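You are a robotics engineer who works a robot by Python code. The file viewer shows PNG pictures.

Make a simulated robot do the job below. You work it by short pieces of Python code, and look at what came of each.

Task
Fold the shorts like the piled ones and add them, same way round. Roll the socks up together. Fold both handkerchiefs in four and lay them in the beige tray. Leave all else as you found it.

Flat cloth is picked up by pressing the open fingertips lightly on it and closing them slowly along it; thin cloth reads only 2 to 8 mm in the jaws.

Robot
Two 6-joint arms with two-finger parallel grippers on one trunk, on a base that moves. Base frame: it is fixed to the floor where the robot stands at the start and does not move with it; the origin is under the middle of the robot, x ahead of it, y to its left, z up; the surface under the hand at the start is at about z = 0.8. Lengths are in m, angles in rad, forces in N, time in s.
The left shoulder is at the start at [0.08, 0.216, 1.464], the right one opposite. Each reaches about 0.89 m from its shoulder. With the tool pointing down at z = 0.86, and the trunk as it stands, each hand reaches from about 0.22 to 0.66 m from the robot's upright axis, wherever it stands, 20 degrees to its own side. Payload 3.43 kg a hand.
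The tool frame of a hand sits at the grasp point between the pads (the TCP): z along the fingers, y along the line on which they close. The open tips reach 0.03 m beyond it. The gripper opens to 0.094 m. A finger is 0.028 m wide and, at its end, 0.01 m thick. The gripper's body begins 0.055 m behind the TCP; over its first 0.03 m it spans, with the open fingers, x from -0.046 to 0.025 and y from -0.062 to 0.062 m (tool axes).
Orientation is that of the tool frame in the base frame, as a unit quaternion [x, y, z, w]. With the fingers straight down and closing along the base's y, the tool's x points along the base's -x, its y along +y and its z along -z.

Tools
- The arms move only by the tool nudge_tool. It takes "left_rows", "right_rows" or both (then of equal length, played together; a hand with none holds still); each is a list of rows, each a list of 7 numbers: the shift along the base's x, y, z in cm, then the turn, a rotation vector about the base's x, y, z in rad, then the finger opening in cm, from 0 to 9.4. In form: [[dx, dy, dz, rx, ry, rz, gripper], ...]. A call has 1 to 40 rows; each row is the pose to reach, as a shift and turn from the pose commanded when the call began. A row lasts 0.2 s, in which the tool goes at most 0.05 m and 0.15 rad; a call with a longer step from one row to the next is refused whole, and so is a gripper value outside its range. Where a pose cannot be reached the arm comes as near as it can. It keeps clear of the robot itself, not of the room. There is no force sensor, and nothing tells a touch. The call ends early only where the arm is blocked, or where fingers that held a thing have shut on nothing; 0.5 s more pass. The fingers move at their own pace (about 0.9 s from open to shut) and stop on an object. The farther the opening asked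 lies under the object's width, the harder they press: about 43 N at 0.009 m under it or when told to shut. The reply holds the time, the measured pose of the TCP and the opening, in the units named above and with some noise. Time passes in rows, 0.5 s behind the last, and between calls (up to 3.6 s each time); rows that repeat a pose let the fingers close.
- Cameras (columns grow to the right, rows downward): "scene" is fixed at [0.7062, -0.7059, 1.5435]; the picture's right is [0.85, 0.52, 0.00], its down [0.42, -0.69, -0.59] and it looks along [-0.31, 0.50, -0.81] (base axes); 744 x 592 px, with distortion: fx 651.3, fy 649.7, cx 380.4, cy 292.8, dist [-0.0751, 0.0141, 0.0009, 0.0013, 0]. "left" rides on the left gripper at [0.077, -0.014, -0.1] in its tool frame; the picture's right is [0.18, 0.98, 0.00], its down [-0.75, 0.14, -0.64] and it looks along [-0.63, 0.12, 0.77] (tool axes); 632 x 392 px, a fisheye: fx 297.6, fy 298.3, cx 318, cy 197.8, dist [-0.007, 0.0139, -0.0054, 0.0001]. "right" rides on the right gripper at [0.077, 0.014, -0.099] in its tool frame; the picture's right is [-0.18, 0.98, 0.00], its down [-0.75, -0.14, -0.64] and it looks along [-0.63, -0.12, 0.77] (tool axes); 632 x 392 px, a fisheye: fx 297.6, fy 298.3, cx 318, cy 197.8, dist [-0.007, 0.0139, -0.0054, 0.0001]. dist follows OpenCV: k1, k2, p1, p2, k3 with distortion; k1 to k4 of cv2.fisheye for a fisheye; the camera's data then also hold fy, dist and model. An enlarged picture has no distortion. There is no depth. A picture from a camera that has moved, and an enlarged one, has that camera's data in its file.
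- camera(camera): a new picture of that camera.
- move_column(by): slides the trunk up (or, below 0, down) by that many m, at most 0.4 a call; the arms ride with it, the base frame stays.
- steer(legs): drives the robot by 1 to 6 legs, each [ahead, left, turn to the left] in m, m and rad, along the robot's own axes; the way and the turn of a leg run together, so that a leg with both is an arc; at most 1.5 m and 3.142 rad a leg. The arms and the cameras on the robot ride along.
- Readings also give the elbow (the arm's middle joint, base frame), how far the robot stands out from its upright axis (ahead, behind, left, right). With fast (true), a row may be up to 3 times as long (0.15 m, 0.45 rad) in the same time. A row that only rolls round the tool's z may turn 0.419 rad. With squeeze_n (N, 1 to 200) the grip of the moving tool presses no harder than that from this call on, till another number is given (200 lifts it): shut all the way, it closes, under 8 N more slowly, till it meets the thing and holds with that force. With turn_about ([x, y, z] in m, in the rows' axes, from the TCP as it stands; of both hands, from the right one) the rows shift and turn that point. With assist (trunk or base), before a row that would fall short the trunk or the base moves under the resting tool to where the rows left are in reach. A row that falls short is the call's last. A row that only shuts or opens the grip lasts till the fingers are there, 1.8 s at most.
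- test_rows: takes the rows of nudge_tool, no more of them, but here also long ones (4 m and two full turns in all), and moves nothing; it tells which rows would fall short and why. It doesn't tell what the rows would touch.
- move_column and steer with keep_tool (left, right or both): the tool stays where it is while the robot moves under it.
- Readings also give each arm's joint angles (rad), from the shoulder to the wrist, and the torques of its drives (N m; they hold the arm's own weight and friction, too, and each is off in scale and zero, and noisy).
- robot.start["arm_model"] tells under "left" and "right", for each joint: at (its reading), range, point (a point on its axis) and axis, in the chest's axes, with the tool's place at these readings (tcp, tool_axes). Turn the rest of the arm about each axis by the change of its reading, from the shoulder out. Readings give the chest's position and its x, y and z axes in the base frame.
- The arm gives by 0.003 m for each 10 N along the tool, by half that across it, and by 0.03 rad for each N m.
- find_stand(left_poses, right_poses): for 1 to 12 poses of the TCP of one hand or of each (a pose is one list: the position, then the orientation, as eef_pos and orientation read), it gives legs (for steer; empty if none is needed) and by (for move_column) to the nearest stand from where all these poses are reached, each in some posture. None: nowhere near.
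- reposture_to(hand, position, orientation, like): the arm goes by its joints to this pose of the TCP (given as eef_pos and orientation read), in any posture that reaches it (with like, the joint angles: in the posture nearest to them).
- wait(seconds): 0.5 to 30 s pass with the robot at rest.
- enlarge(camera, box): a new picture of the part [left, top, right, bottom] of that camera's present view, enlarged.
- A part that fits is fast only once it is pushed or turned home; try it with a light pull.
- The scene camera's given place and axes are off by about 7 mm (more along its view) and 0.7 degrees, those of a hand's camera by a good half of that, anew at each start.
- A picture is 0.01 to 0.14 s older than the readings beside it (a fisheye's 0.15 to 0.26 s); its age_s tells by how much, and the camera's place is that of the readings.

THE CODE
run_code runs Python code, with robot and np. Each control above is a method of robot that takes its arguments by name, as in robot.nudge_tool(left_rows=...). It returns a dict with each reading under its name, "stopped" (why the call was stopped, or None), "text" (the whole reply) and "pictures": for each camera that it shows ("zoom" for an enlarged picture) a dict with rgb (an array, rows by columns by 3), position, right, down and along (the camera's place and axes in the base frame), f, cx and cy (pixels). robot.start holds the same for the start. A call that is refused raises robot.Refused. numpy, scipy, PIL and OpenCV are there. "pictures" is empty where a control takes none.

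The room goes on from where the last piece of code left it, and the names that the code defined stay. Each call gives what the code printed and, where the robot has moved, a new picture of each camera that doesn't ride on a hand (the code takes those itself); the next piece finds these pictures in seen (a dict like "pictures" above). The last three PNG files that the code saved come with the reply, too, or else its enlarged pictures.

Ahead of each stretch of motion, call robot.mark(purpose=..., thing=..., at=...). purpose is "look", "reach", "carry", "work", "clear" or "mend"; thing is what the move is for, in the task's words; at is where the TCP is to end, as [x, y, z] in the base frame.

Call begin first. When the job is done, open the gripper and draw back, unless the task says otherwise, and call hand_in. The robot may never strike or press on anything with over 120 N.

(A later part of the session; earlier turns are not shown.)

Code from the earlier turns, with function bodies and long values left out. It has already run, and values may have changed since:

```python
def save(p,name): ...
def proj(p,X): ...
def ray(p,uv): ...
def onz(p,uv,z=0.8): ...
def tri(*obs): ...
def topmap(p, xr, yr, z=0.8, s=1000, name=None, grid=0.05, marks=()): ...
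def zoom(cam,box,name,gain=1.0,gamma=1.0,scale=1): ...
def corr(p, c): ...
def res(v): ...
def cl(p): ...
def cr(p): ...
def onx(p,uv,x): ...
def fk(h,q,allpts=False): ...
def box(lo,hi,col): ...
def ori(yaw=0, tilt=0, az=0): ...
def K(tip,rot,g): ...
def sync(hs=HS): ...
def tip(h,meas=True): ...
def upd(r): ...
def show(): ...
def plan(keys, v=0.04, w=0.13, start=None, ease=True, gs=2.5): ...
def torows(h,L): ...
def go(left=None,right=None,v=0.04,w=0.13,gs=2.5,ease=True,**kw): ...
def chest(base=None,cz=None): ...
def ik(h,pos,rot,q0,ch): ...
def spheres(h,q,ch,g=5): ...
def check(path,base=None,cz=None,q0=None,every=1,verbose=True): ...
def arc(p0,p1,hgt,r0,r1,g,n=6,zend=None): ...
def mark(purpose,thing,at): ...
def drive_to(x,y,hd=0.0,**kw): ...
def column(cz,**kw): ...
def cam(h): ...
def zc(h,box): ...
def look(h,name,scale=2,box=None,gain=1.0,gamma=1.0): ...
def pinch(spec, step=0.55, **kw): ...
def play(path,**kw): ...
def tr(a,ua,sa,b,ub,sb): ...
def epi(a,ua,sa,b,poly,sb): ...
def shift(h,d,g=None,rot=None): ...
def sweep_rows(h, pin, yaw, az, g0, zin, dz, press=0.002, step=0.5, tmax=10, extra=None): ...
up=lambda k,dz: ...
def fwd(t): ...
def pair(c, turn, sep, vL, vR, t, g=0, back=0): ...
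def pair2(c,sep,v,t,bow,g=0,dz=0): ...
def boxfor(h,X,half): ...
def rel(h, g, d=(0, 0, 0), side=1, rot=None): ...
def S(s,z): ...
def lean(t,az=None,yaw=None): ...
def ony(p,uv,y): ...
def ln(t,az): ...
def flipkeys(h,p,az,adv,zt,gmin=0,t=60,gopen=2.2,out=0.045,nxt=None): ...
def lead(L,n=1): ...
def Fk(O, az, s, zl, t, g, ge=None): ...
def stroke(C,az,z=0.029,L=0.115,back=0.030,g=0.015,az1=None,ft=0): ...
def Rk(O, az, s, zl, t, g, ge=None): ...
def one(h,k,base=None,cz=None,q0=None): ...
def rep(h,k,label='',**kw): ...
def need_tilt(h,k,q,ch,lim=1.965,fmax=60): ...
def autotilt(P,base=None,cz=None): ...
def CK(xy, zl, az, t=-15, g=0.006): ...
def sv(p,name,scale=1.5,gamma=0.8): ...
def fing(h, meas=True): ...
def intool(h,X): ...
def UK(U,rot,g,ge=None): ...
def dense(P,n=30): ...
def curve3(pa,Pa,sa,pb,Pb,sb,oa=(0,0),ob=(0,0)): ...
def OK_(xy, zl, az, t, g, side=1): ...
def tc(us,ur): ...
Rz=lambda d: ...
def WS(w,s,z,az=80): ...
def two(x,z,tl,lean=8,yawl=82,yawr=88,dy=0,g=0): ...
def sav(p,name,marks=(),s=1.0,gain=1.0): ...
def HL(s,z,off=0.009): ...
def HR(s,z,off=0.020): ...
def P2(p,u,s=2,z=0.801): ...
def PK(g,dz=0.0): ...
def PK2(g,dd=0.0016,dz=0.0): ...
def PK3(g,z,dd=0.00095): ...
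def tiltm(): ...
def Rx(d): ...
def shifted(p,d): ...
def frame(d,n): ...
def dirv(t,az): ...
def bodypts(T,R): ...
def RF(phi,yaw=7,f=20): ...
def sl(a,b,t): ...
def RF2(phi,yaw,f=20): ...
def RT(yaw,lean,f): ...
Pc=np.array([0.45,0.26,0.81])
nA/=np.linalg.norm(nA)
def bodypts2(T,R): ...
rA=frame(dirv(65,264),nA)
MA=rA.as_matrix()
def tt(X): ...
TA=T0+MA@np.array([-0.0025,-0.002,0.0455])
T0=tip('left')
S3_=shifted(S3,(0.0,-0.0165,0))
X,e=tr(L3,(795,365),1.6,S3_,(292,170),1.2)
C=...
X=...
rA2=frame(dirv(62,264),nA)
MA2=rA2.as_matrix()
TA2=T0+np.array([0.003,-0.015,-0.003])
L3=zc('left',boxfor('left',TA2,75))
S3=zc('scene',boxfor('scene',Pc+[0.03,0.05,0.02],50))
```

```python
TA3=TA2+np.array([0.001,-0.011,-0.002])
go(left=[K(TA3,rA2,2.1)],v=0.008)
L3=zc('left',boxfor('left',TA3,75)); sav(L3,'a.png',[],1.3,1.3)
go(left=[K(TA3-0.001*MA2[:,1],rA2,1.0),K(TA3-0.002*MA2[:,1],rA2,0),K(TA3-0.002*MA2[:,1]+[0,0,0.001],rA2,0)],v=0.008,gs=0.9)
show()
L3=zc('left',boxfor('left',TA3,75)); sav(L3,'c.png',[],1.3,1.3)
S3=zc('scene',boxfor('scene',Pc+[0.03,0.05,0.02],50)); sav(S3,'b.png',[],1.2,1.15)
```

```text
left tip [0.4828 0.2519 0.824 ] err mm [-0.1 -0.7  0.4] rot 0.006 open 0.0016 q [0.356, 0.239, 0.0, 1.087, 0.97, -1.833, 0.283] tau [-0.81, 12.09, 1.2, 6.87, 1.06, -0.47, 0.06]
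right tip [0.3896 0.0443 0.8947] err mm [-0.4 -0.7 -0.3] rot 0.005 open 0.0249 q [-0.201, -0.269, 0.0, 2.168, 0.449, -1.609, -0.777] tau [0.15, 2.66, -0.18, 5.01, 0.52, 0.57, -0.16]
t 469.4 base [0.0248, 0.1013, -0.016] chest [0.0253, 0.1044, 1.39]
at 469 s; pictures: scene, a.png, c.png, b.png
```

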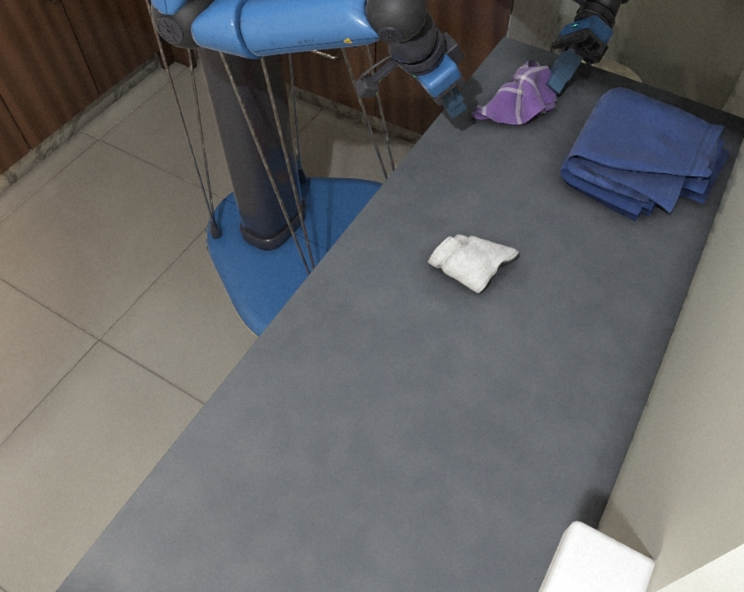

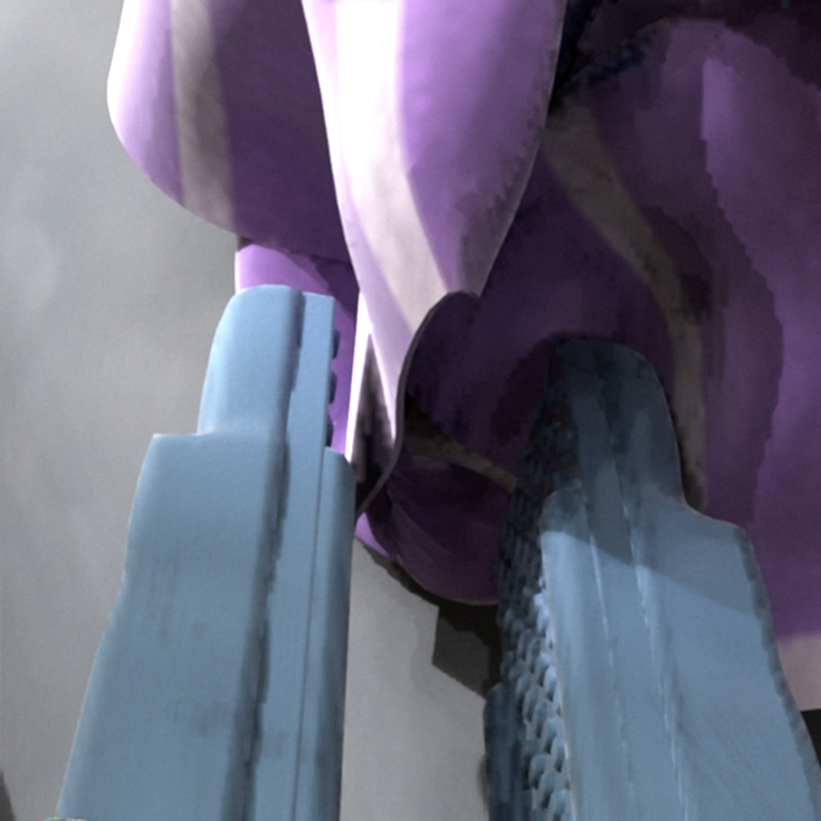

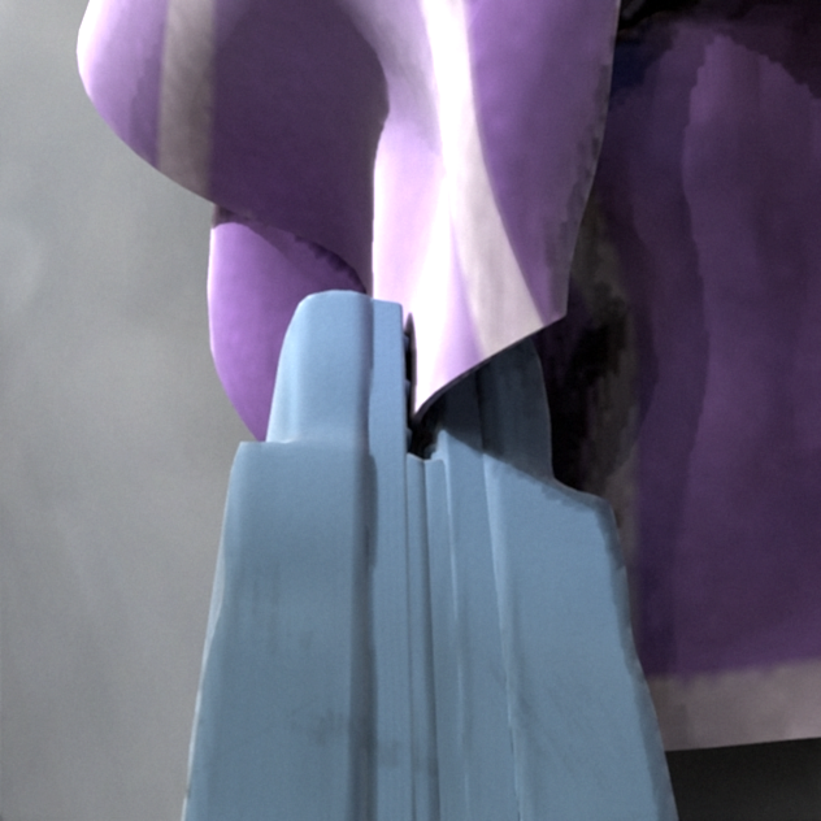

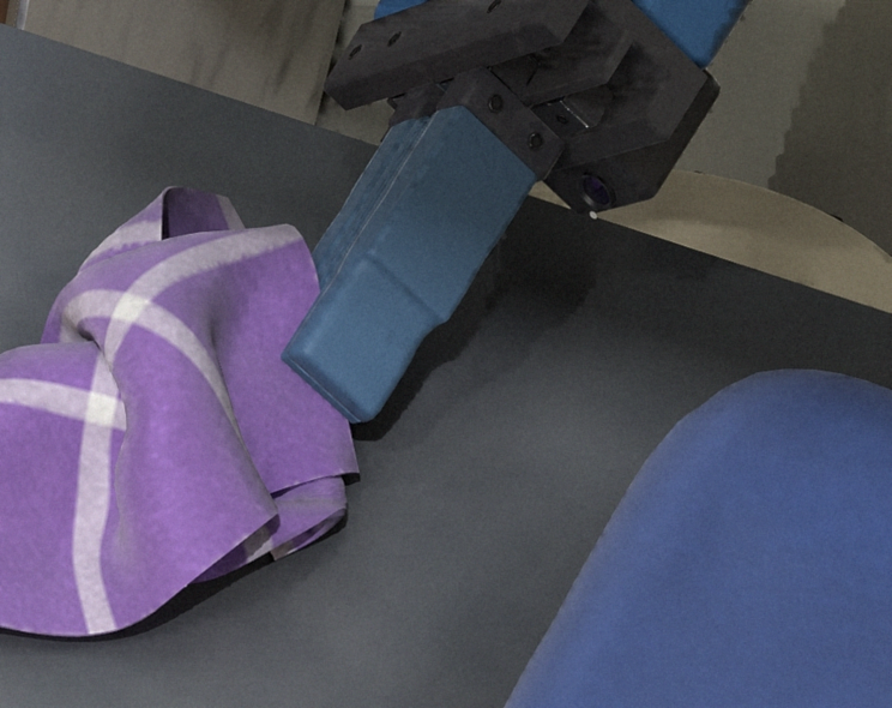

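```python
mark('carry','purple handkerchief',[0.46,0.20,1.19])
column(1.49); show()
rH=fwd(44)*ori(0,0,0)
rRw=ori(80,58,80)
P=plan(dict(left=[K([0.465,0.245,0.99],ori(35,52,305),0),K([0.46,0.22,1.09],ori(18,45,340),0),K([0.46,0.20,1.19],rH,0)],
            right=[K([0.40,0.03,0.99],ori(66,38,73),2.4),K([0.42,0.02,0.97],ori(73,48,77),2.4),K([0.44,0.02,0.95],rRw,2.4)]),v=0.035,w=0.14)
check(P,every=2)
```

```text
left tip [0.4832 0.2517 0.9235] err mm [0. 0. 0.] rot 0.000 open 0.0016 q [0.354, 0.237, 0.0, 1.089, 0.97, -1.831, 0.284] tau [-1.09, 11.52, 1.12, 7.89, 1.14, -0.55, 0.2]
right tip [0.3896 0.0438 0.9945] err mm [0. 0. 0.] rot 0.000 open 0.0249 q [-0.197, -0.269, 0.0, 2.169, 0.449, -1.611, -0.778] tau [0.2, 3.11, -0.18, 5.07, 0.48, 0.44, -0.1]
t 471.2 base [0.0247, 0.1013, -0.016] chest [0.0256, 0.1044, 1.4896]
 0 | l [ 0.37  0.18  1.21  0.97 -1.81  0.30] e0.000 wall0.277 sill0.83 tab0.128 | r [-0.19 -0.27  2.16  0.46 -1.60 -0.80] e0.000 wall0.381 sill0.58 tab0.249 | gap 0.225
 2 | l [ 0.37 -0.02  1.59  0.94 -1.69  0.32] e0.000 wall0.312 sill0.83 tab0.158 | r [-0.13 -0.27  2.14  0.53 -1.59 -0.90] e0.000 wall0.378 sill0.56 tab0.240 | gap 0.217
 4 | l [ 0.35 -0.20  1.87  0.89 -1.51  0.30] e0.000 wall0.338 sill0.82 tab0.187 | r [-0.07 -0.27  2.11  0.60 -1.58 -1.00] e0.000 wall0.373 sill0.55 tab0.229 | gap 0.210
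 6 | l [ 0.25 -0.31  2.10  0.73 -1.36  0.31] e0.000 wall0.343 sill0.82 tab0.226 | r [-0.00 -0.26  2.06  0.68 -1.58 -1.11] e0.000 wall0.366 sill0.53 tab0.216 | gap 0.206
 8 | l [ 0.05 -0.36  2.29  0.45 -1.29  0.40] e0.000 wall0.347 sill0.81 tab0.274 | r [ 0.06 -0.24  1.98  0.76 -1.58 -1.24] e0.000 wall0.358 sill0.51 tab0.197 | gap 0.207
10 | l [-0.19 -0.37  2.44  0.10 -1.30  0.52] e0.000 wall0.349 sill0.79 tab0.323 | r [ 0.11 -0.20  1.89  0.84 -1.57 -1.35] e0.000 wall0.347 sill0.49 tab0.176 | gap 0.217
12 | l [-0.39 -0.24  2.55 -0.17 -1.57  0.47] e0.000 wall0.349 sill0.78 tab0.385 | r [ 0.15 -0.16  1.76  0.94 -1.57 -1.50] e0.000 wall0.335 sill0.47 tab0.150 | gap 0.245
14 | l [-0.55 -0.07  2.57 -0.41 -1.80  0.33] e0.009 wall0.344 sill0.76 tab0.433 | r [ 0.18 -0.12  1.64  1.01 -1.57 -1.62] e0.000 wall0.325 sill0.46 tab0.128 | gap 0.264
at 471 s; pictures: scene
```

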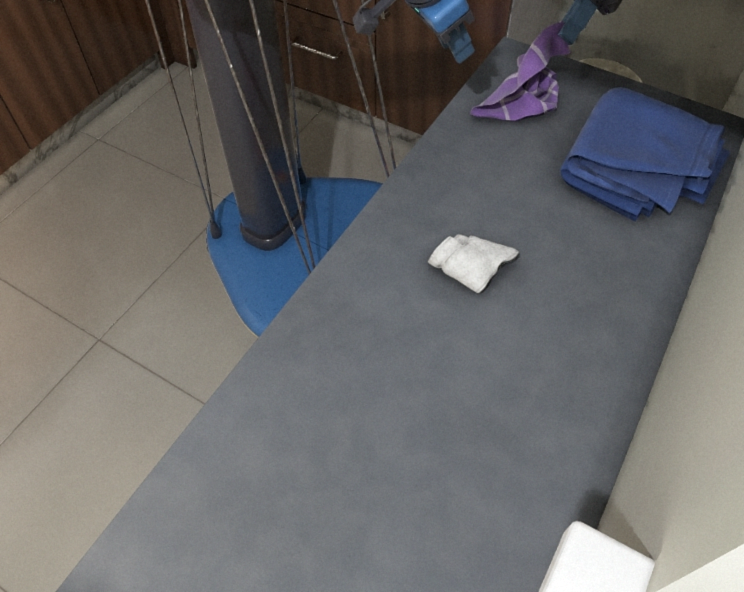

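```python
rH=fwd(44)*ori(0,0,0)
mark('carry','purple handkerchief',[0.47,0.10,1.19])
P=plan(dict(left=[K([0.465,0.235,0.99],ori(35,52,305),0),K([0.465,0.185,1.10],ori(18,45,340),0),K([0.47,0.10,1.19],rH,0)],
            right=[K([0.40,0.0,0.99],ori(66,38,73),2.4),K([0.415,-0.045,0.975],ori(73,48,77),2.4),K([0.43,-0.08,0.96],rRw,2.4)]),v=0.035,w=0.14)
check(P,every=3); play(P); robot.wait(seconds=1.0); show()
R2=look('right','a.png',2,None,1.2); 
S4=zc('scene',(400,0,600,170)); sav(S4,'b.png',[],1.5,1.15)
L4=look('left','c.png',2)
```

```text
0 | l [ 0.37  0.18  1.21  0.97 -1.81  0.30] e0.000 wall0.278 sill0.83 tab0.128 | r [-0.18 -0.27  2.16  0.47 -1.60 -0.81] e0.000 wall0.381 sill0.57 tab0.248 | gap 0.227
 3 | l [ 0.35 -0.13  1.76  0.91 -1.59  0.32] e0.000 wall0.331 sill0.82 tab0.173 | r [-0.01 -0.27  2.13  0.59 -1.62 -1.02] e0.000 wall0.375 sill0.54 tab0.234 | gap 0.226
 6 | l [ 0.18 -0.31  2.12  0.69 -1.33  0.37] e0.000 wall0.342 sill0.80 tab0.232 | r [ 0.15 -0.25  2.05  0.71 -1.67 -1.23] e0.000 wall0.367 sill0.50 tab0.215 | gap 0.230
 9 | l [-0.22 -0.33  2.39  0.15 -1.30  0.61] e0.000 wall0.344 sill0.77 tab0.313 | r [ 0.30 -0.19  1.92  0.82 -1.73 -1.44] e0.000 wall0.356 sill0.46 tab0.189 | gap 0.242
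12 | l [-0.64 -0.10  2.46 -0.34 -1.66  0.62] e0.000 wall0.342 sill0.72 tab0.395 | r [ 0.43 -0.11  1.73  0.94 -1.80 -1.65] e0.000 wall0.343 sill0.42 tab0.156 | gap 0.241
14 | l [-0.81  0.09  2.39 -0.56 -1.85  0.49] e0.000 wall0.340 sill0.68 tab0.437 | r [ 0.48 -0.05  1.61  0.98 -1.84 -1.76] e0.000 wall0.335 sill0.40 tab0.138 | gap 0.221
left tip [0.4696 0.0993 1.1908] err mm [-0.4 -0.7  0.8] rot 0.005 open 0.0016 q [-0.82, 0.091, 0.0, 2.389, -0.565, -1.854, 0.494] tau [-0.49, 8.14, 1.21, 7.12, -0.32, 0.84, 0.16]
right tip [ 0.4306 -0.0801  0.9603] err mm [ 0.6 -0.1  0.3] rot 0.004 open 0.0249 q [0.489, -0.047, 0.0, 1.609, 0.981, -1.847, -1.765] tau [-0.1, 5.35, -0.28, 4.52, 0.95, -0.08, -0.12]
t 474.9 base [0.0248, 0.1013, -0.016] chest [0.0255, 0.1036, 1.4896]
at 478 s; pictures: scene, a.png, b.png, c.png
```

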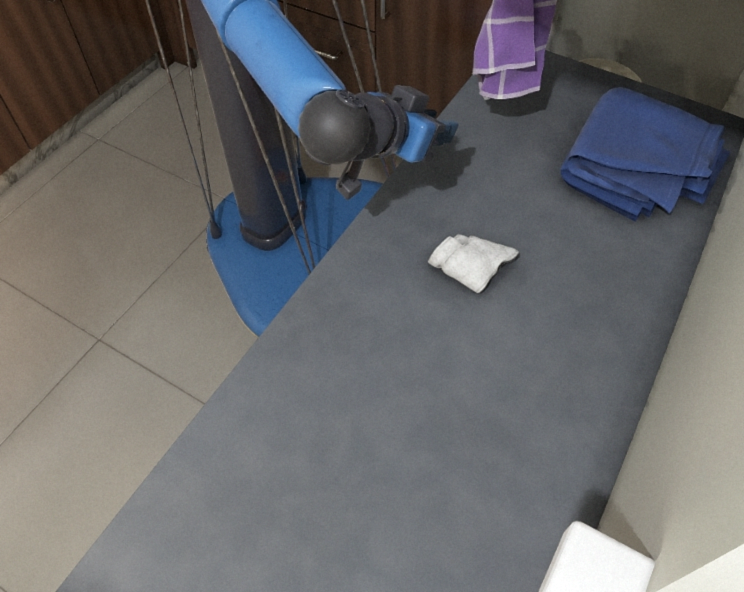

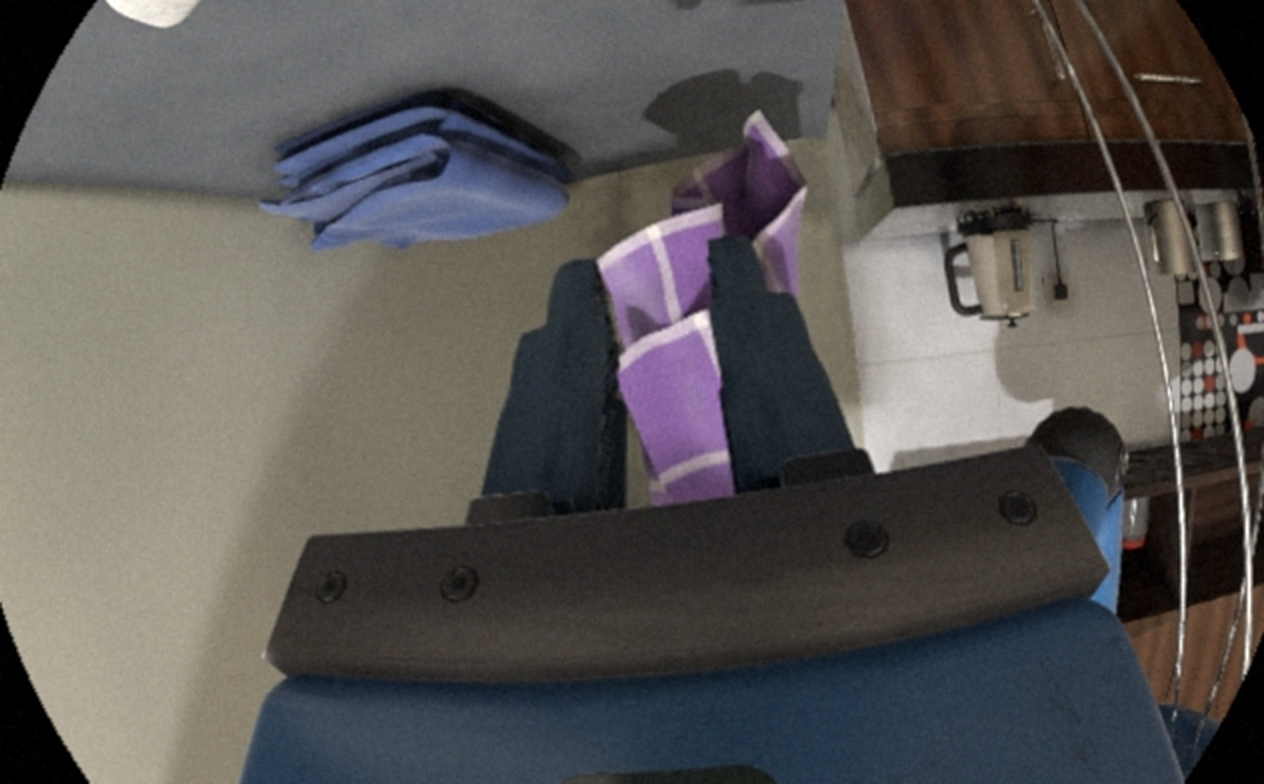

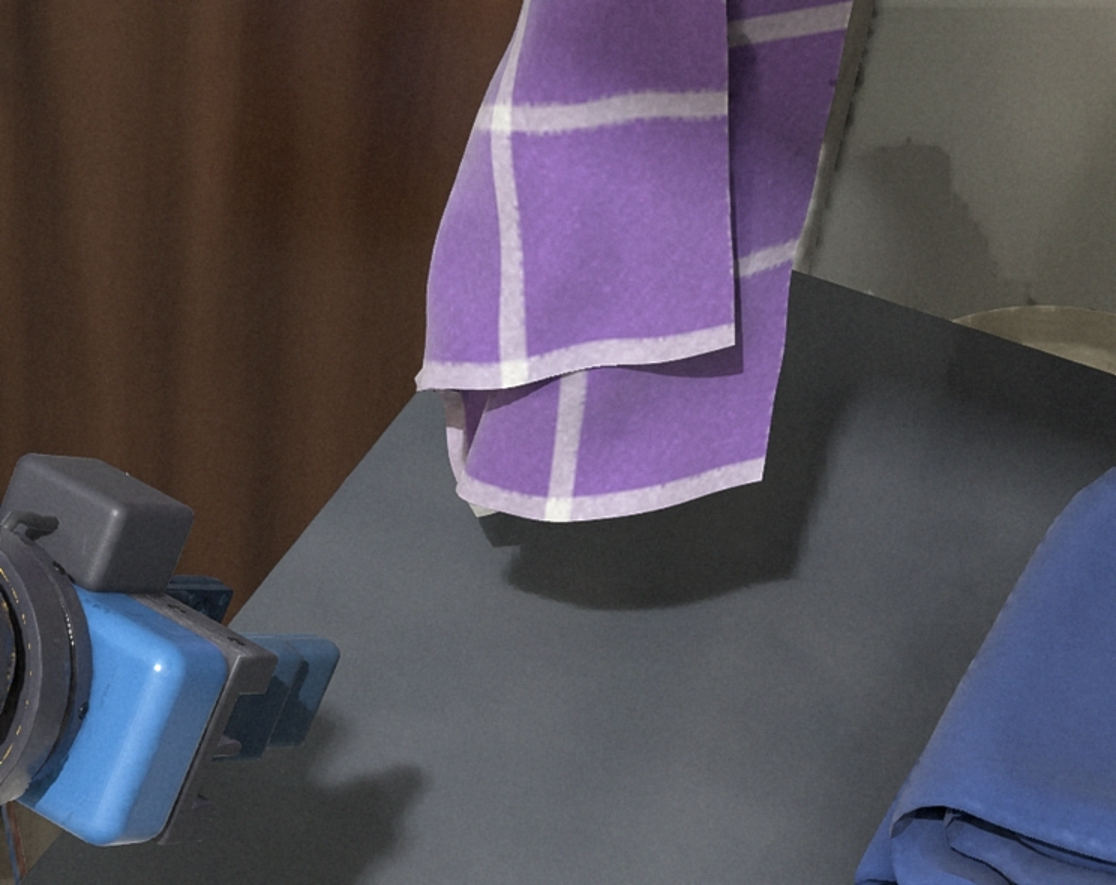

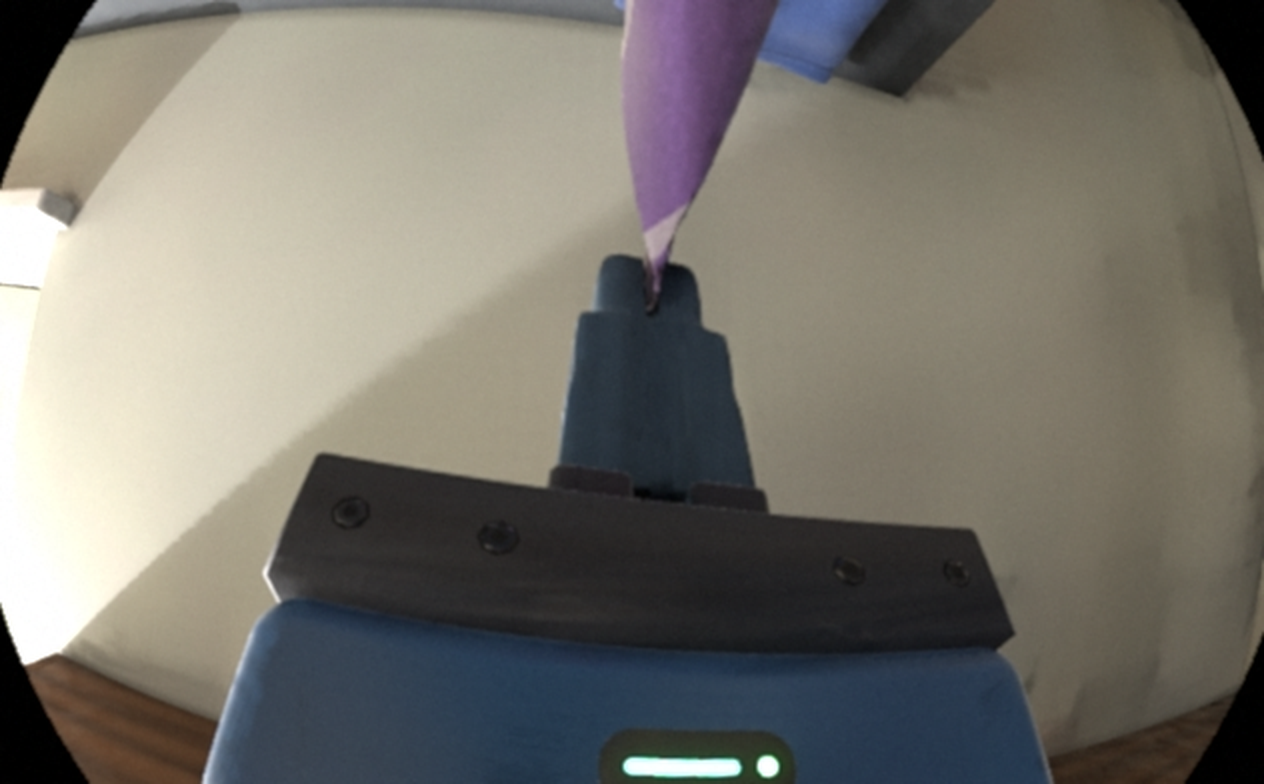

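```python
S4_=shifted(S4,(0,-0.012,0))
R2z=zc('right',(280,40,420,260)); sav(R2z,'a.png',[],1.5,1.4)
for nm,a,b in [('B',(619,357),(735,346)),('B stripe1',(703,312),(513,388)),('B up',(655,490),(727,105)),('D',(597,260),(762,480)),('D stripe',(655,227),(560,521)),('O',(757,110),(480,516))]:
    X,e=tr(R2,a,2,S4_,b,1.5); print(nm,X.round(4),round(e,4))
for t,az in[(44,285),(52,280),(60,275)]:
    r=Rz(az)*fwd(t)*ori(0,0,0)
    P=plan(dict(left=[K([0.47,0.11,1.195],Rz(-40)*fwd((44+t)/2)*ori(0,0,0),0),K([0.46,0.11,1.20],r,0)]),w=0.14); print(t,az); check(P,every=5)
```

```text
B [0.4896 0.0867 0.9818] 0.0012
B stripe1 [0.4354 0.06   0.964 ] 0.0012
B up [0.4765 0.0752 1.0565] 0.0001
D [0.501  0.111  0.9243] 0.0006
D stripe [0.4542 0.0701 0.9175] 0.0006
O [0.3944 0.1641 0.8343] 0.0024
44 285
 0 | l [-0.78  0.07  2.42 -0.49 -1.83  0.43] e0.000 wall0.340 sill0.69 tab0.438 | gap 0.230
 5 | l [-0.37  0.02  2.50  0.23 -1.77 -0.19] e0.000 wall0.335 sill0.70 tab0.413 | gap 0.283
10 | l [-0.14  0.16  2.34  0.77 -1.99 -0.65] e0.000 wall0.309 sill0.71 tab0.389 | gap 0.289
52 280
 0 | l [-0.78  0.06  2.42 -0.49 -1.81  0.43] e0.000 wall0.340 sill0.69 tab0.437 | gap 0.230
 5 | l [-0.32 -0.04  2.51  0.32 -1.67 -0.26] e0.000 wall0.335 sill0.70 tab0.401 | gap 0.284
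10 | l [-0.06  0.12  2.29  0.94 -1.90 -0.76] e0.000 wall0.304 sill0.71 tab0.377 | gap 0.289
60 275
 0 | l [-0.78  0.05  2.42 -0.50 -1.80  0.44] e0.000 wall0.340 sill0.69 tab0.436 | gap 0.230
 5 | l [-0.33 -0.10  2.52  0.32 -1.54 -0.26] e0.000 wall0.336 sill0.70 tab0.389 | gap 0.283
10 | l [-0.00  0.07  2.24  1.06 -1.81 -0.83] e0.000 wall0.302 sill0.71 tab0.364 | gap 0.290
11 | l [ 0.01  0.10  2.20  1.11 -1.85 -0.88] e0.000 wall0.296 sill0.71 tab0.364 | gap 0.290
at 480 s; pictures: a.png
```

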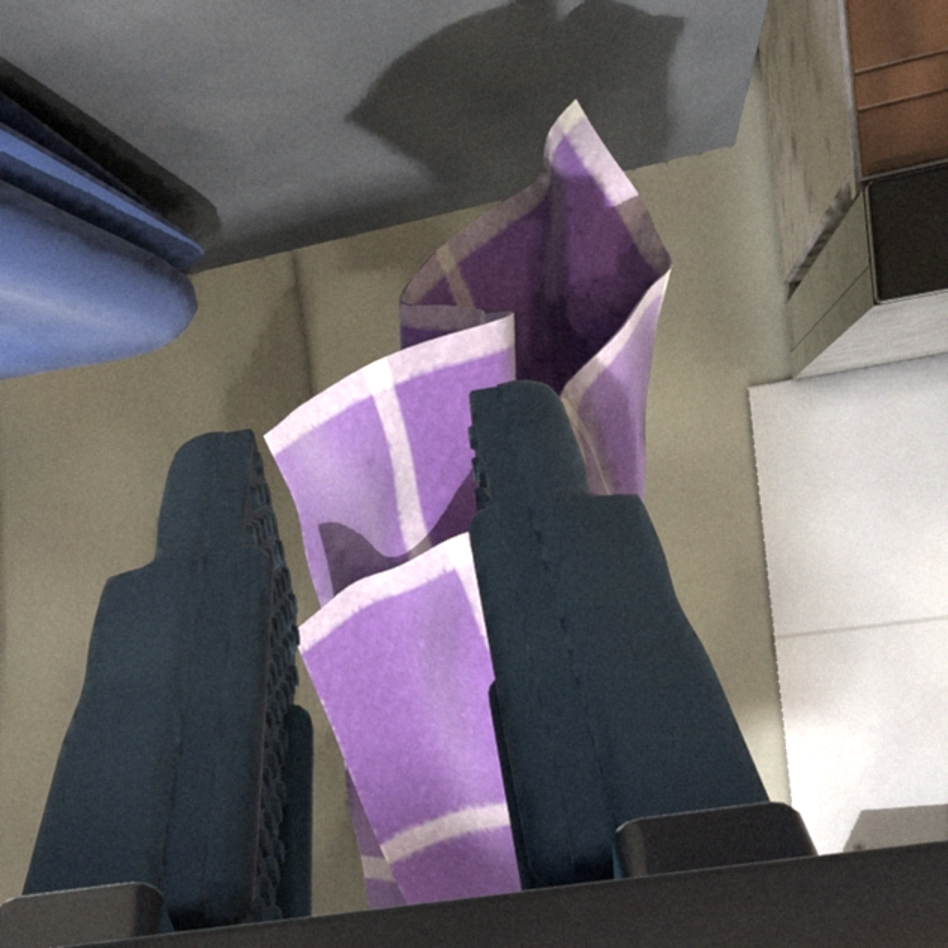

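```python
rH2=Rz(-95)*fwd(56)*ori(0,0,0)
rRw2=ori(103,72,103)
print(rRw2.as_matrix().round(2))
mark('work','purple handkerchief',[0.465,0.08,1.195])
P=plan(dict(left=[K([0.468,0.095,1.193],Rz(-45)*fwd(50)*ori(0,0,0),0),K([0.465,0.08,1.195],rH2,0)],
            right=[K([0.46,-0.07,0.985],sl(rRw,rRw2,0.5),2.2),K([0.485,-0.045,1.0],rRw2,2.0)]),w=0.10)
check(P,every=3); play(P); robot.wait(seconds=1.0); show()
R3=zc('right',(240,20,420,250)); sav(R3,'a.png',[],1.6,1.4)
S5=zc('scene',(400,0,600,170)); sav(S5,'b.png',[],1.5,1.15)
```

```text
[[ 0.07 -0.97 -0.21]
 [-0.3  -0.22  0.93]
 [-0.95 -0.   -0.31]]
 0 | l [-0.79  0.07  2.41 -0.52 -1.82  0.45] e0.000 wall0.340 sill0.68 tab0.437 | r [ 0.48 -0.04  1.60  0.99 -1.85 -1.76] e0.000 wall0.331 sill0.39 tab0.139 | gap 0.225
 3 | l [-0.66 -0.02  2.49 -0.25 -1.69  0.22] e0.000 wall0.339 sill0.69 tab0.402 | r [ 0.46  0.03  1.52  1.02 -1.90 -1.77] e0.000 wall0.313 sill0.37 tab0.142 | gap 0.255
 6 | l [-0.49 -0.06  2.51  0.08 -1.61 -0.06] e0.000 wall0.338 sill0.69 tab0.397 | r [ 0.43  0.09  1.45  1.05 -1.94 -1.79] e0.000 wall0.296 sill0.35 tab0.143 | gap 0.256
 9 | l [-0.31 -0.04  2.47  0.42 -1.62 -0.35] e0.000 wall0.336 sill0.69 tab0.393 | r [ 0.40  0.16  1.36  1.08 -1.97 -1.82] e0.000 wall0.280 sill0.33 tab0.143 | gap 0.248
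12 | l [-0.17  0.03  2.37  0.72 -1.71 -0.58] e0.000 wall0.319 sill0.69 tab0.388 | r [ 0.37  0.22  1.27  1.10 -2.00 -1.85] e0.000 wall0.265 sill0.32 tab0.143 | gap 0.240
15 | l [-0.11  0.12  2.22  0.95 -1.83 -0.78] e0.000 wall0.295 sill0.68 tab0.371 | r [ 0.34  0.27  1.19  1.12 -2.01 -1.88] e0.003 wall0.251 sill0.31 tab0.140 | gap 0.230
18 | l [-0.09  0.22  2.08  1.09 -1.93 -0.93] e0.000 wall0.275 sill0.67 tab0.352 | r [ 0.31  0.31  1.10  1.13 -2.01 -1.92] e0.007 wall0.240 sill0.31 tab0.136 | gap 0.220
NOT RUN: right hand would fall short: row 16, 17, 18, 19 (row 16: joint 5 at its end (1 is at the shoulder); short by 0.004 m and 0.035 rad; the last pose is in reach with the trunk moved by -0.6 m; with assist the robot looks for a place from which the rows are in reach)
left tip [0.4696 0.0993 1.1908] err mm [-0.4 -0.7  0.8] rot 0.005 open 0.0016 q [-0.82, 0.091, 0.0, 2.389, -0.565, -1.854, 0.494] tau [-0.49, 8.14, 1.21, 7.12, -0.32, 0.84, 0.16]
right tip [ 0.4306 -0.0801  0.9603] err mm [ 0.6 -0.1  0.3] rot 0.004 open 0.0249 q [0.489, -0.047, 0.0, 1.609, 0.981, -1.847, -1.765] tau [-0.1, 5.35, -0.28, 4.52, 0.95, -0.08, -0.12]
t 474.9 base [0.0248, 0.1013, -0.016] chest [0.0255, 0.1036, 1.4896]
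at 481 s; pictures: scene, a.png, b.png
```

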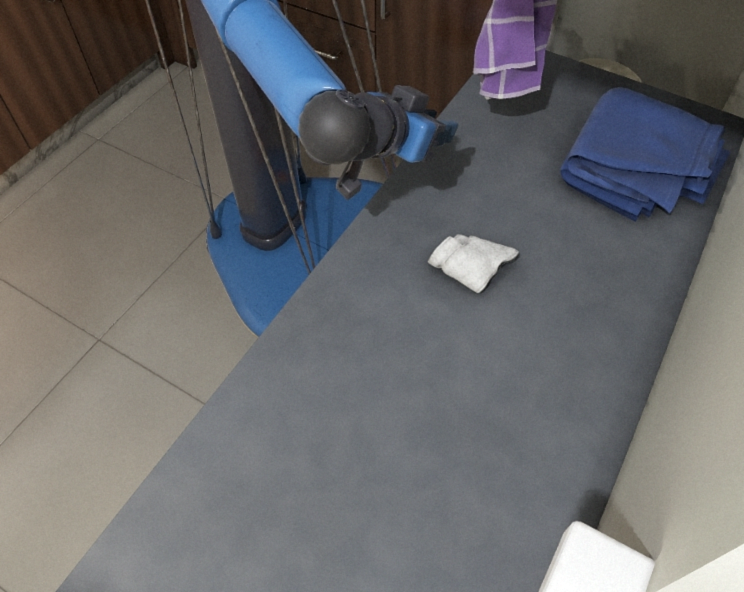

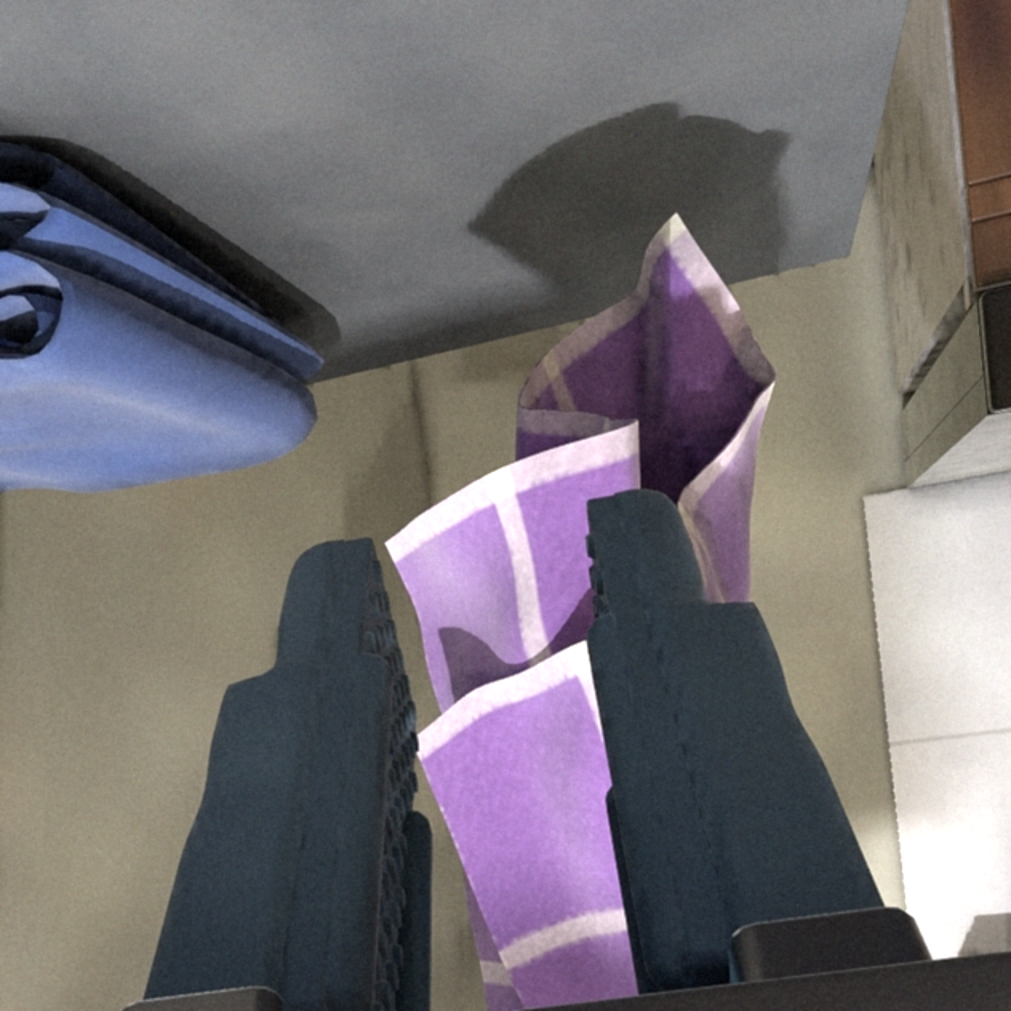

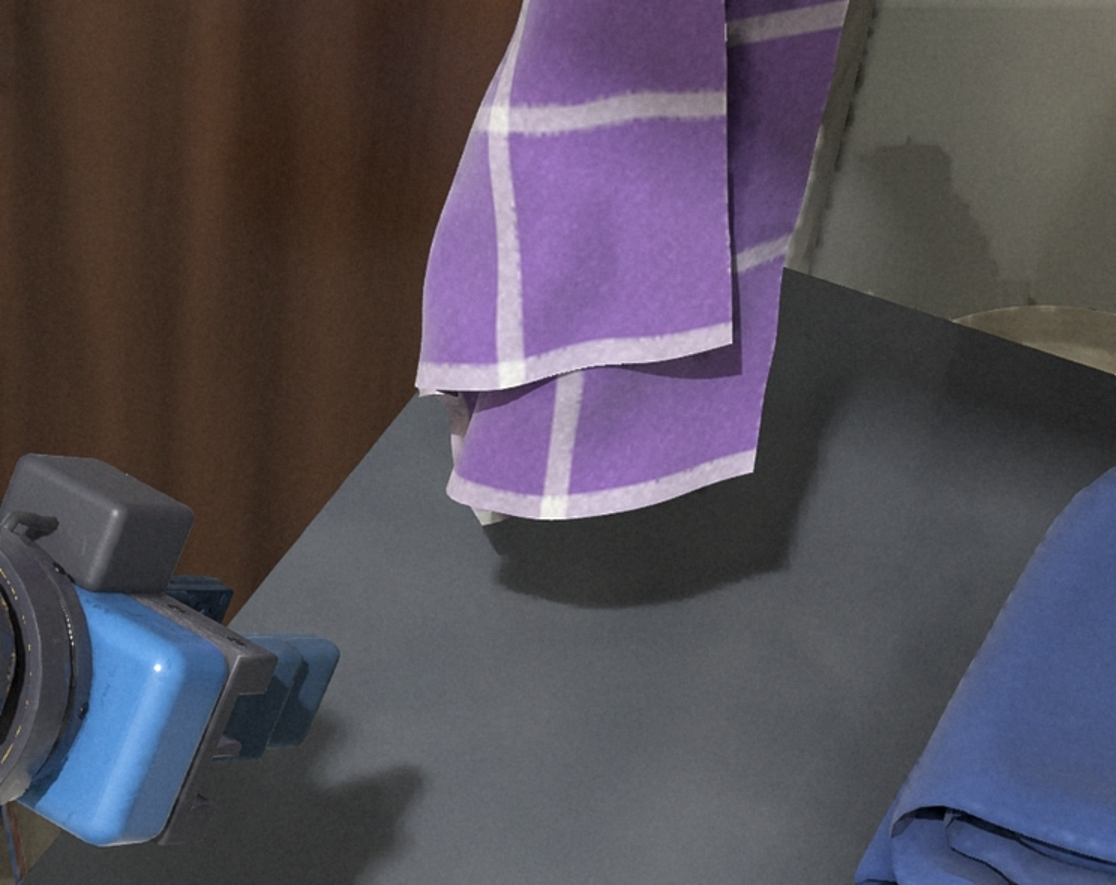

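```python
rH2=Rz(-98)*fwd(60)*ori(0,0,0)
rRw2=ori(95,72,95)
P=plan(dict(left=[K([0.468,0.098,1.193],Rz(-47)*fwd(52)*ori(0,0,0),0),K([0.46,0.09,1.195],rH2,0)],
            right=[K([0.45,-0.06,0.98],sl(rRw,rRw2,0.5),2.2),K([0.468,-0.025,0.995],rRw2,2.0)]),w=0.10)
check(P,every=6); play(P); show()
```

```text
0 | l [-0.79  0.07  2.41 -0.52 -1.82  0.45] e0.000 wall0.340 sill0.68 tab0.437 | r [ 0.48 -0.04  1.60  0.99 -1.84 -1.76] e0.000 wall0.333 sill0.40 tab0.138 | gap 0.226
 6 | l [-0.46 -0.08  2.52  0.12 -1.57 -0.08] e0.000 wall0.338 sill0.69 tab0.393 | r [ 0.44  0.03  1.50  1.06 -1.89 -1.77] e0.000 wall0.310 sill0.37 tab0.139 | gap 0.256
12 | l [-0.12  0.01  2.35  0.81 -1.69 -0.64] e0.000 wall0.318 sill0.69 tab0.380 | r [ 0.38  0.11  1.40  1.13 -1.92 -1.79] e0.000 wall0.289 sill0.35 tab0.137 | gap 0.239
18 | l [-0.05  0.21  2.04  1.19 -1.94 -0.99] e0.000 wall0.275 sill0.69 tab0.346 | r [ 0.31  0.17  1.30  1.19 -1.93 -1.82] e0.000 wall0.271 sill0.35 tab0.133 | gap 0.217
left tip [0.4599 0.0903 1.1959] err mm [-0.1  0.3  0.9] rot 0.002 open 0.0016 q [-0.054, 0.204, 0.0, 2.046, 1.187, -1.939, -0.981] tau [-1.43, 11.48, 1.2, 7.06, 0.96, 0.52, 0.13]
right tip [ 0.4682 -0.0246  0.9952] err mm [0.2 0.4 0.2] rot 0.004 open 0.0219 q [0.319, 0.166, 0.0, 1.297, 1.19, -1.934, -1.82] tau [0.44, 8.81, -0.06, 4.4, 1.15, -0.28, -0.14]
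t 485.5 base [0.0248, 0.1013, -0.016] chest [0.0255, 0.1043, 1.4896]
at 486 s; pictures: scene
```

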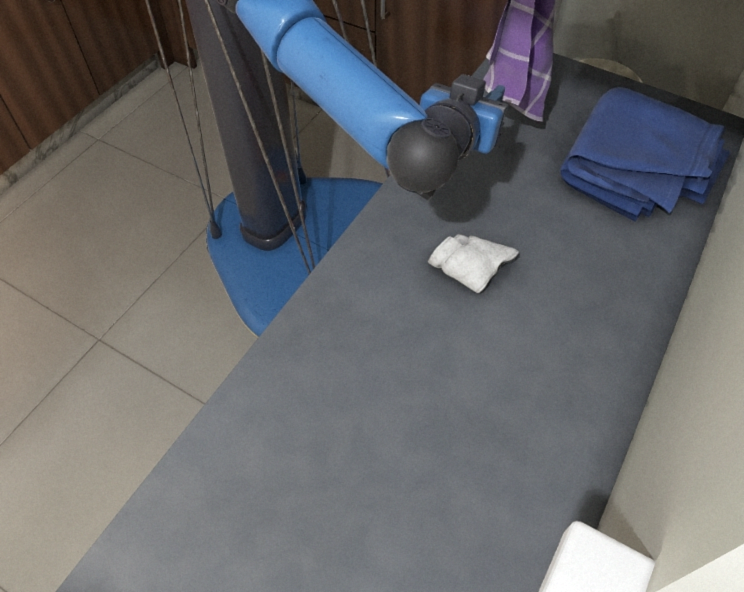

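```python
R3=zc('right',(240,20,420,250)); sav(R3,'a.png',[],1.6,1.4)
S5=zc('scene',(400,0,600,170)); sav(S5,'b.png',[],1.5,1.15)
```

```text
at 486 s; pictures: a.png, b.png
```

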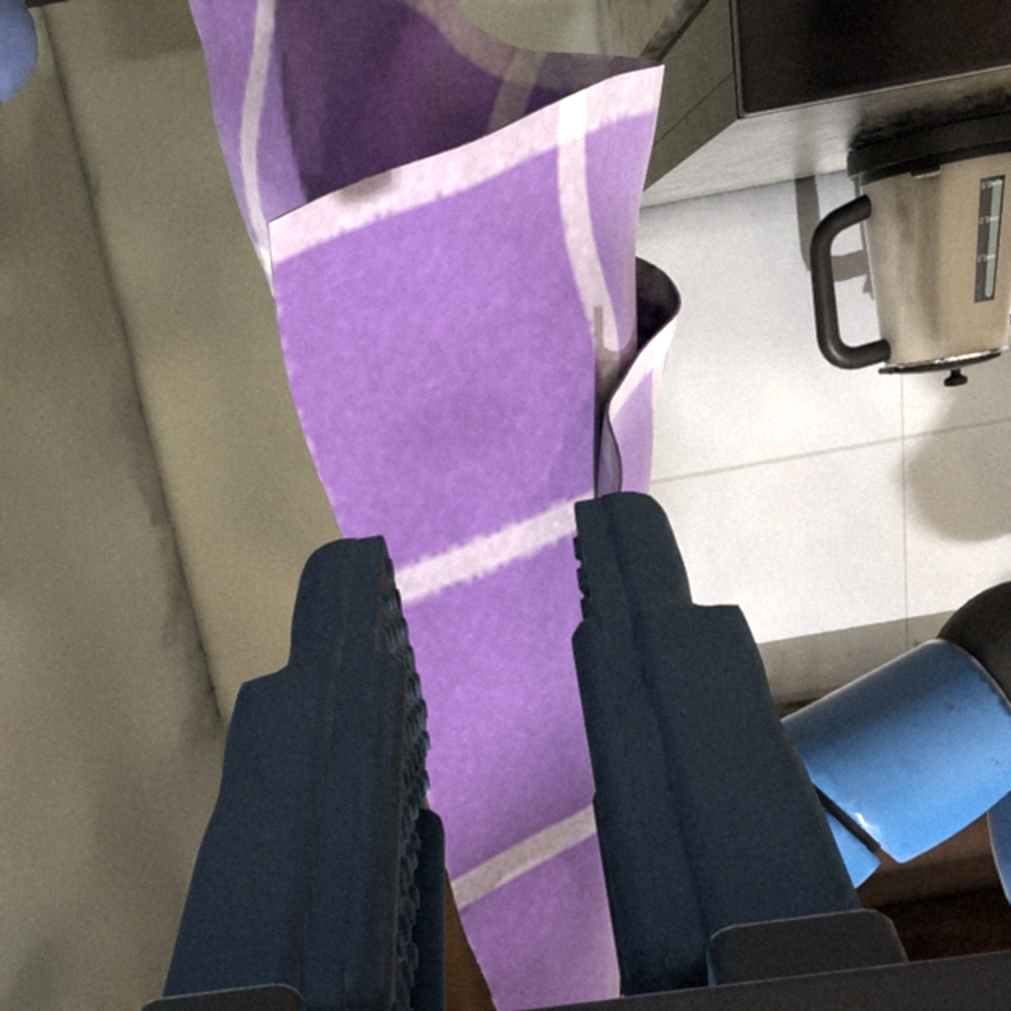

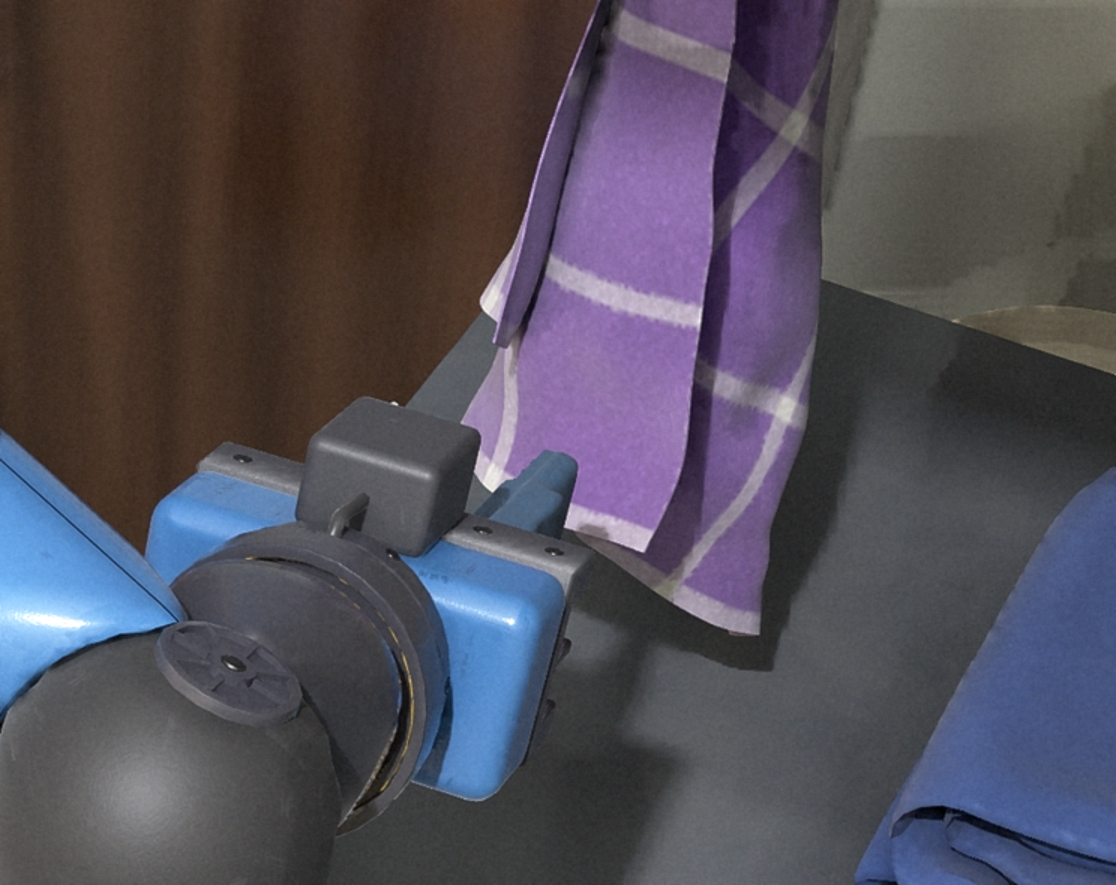

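```python
R4=zc('right',(315,60,405,160)); sav(R4,'a.png',[],1.6,1.5)
S6=zc('scene',(470,20,540,90)); sav(S6,'b.png',[],1.6,1.2)
```

```text
at 486 s; pictures: a.png, b.png
```

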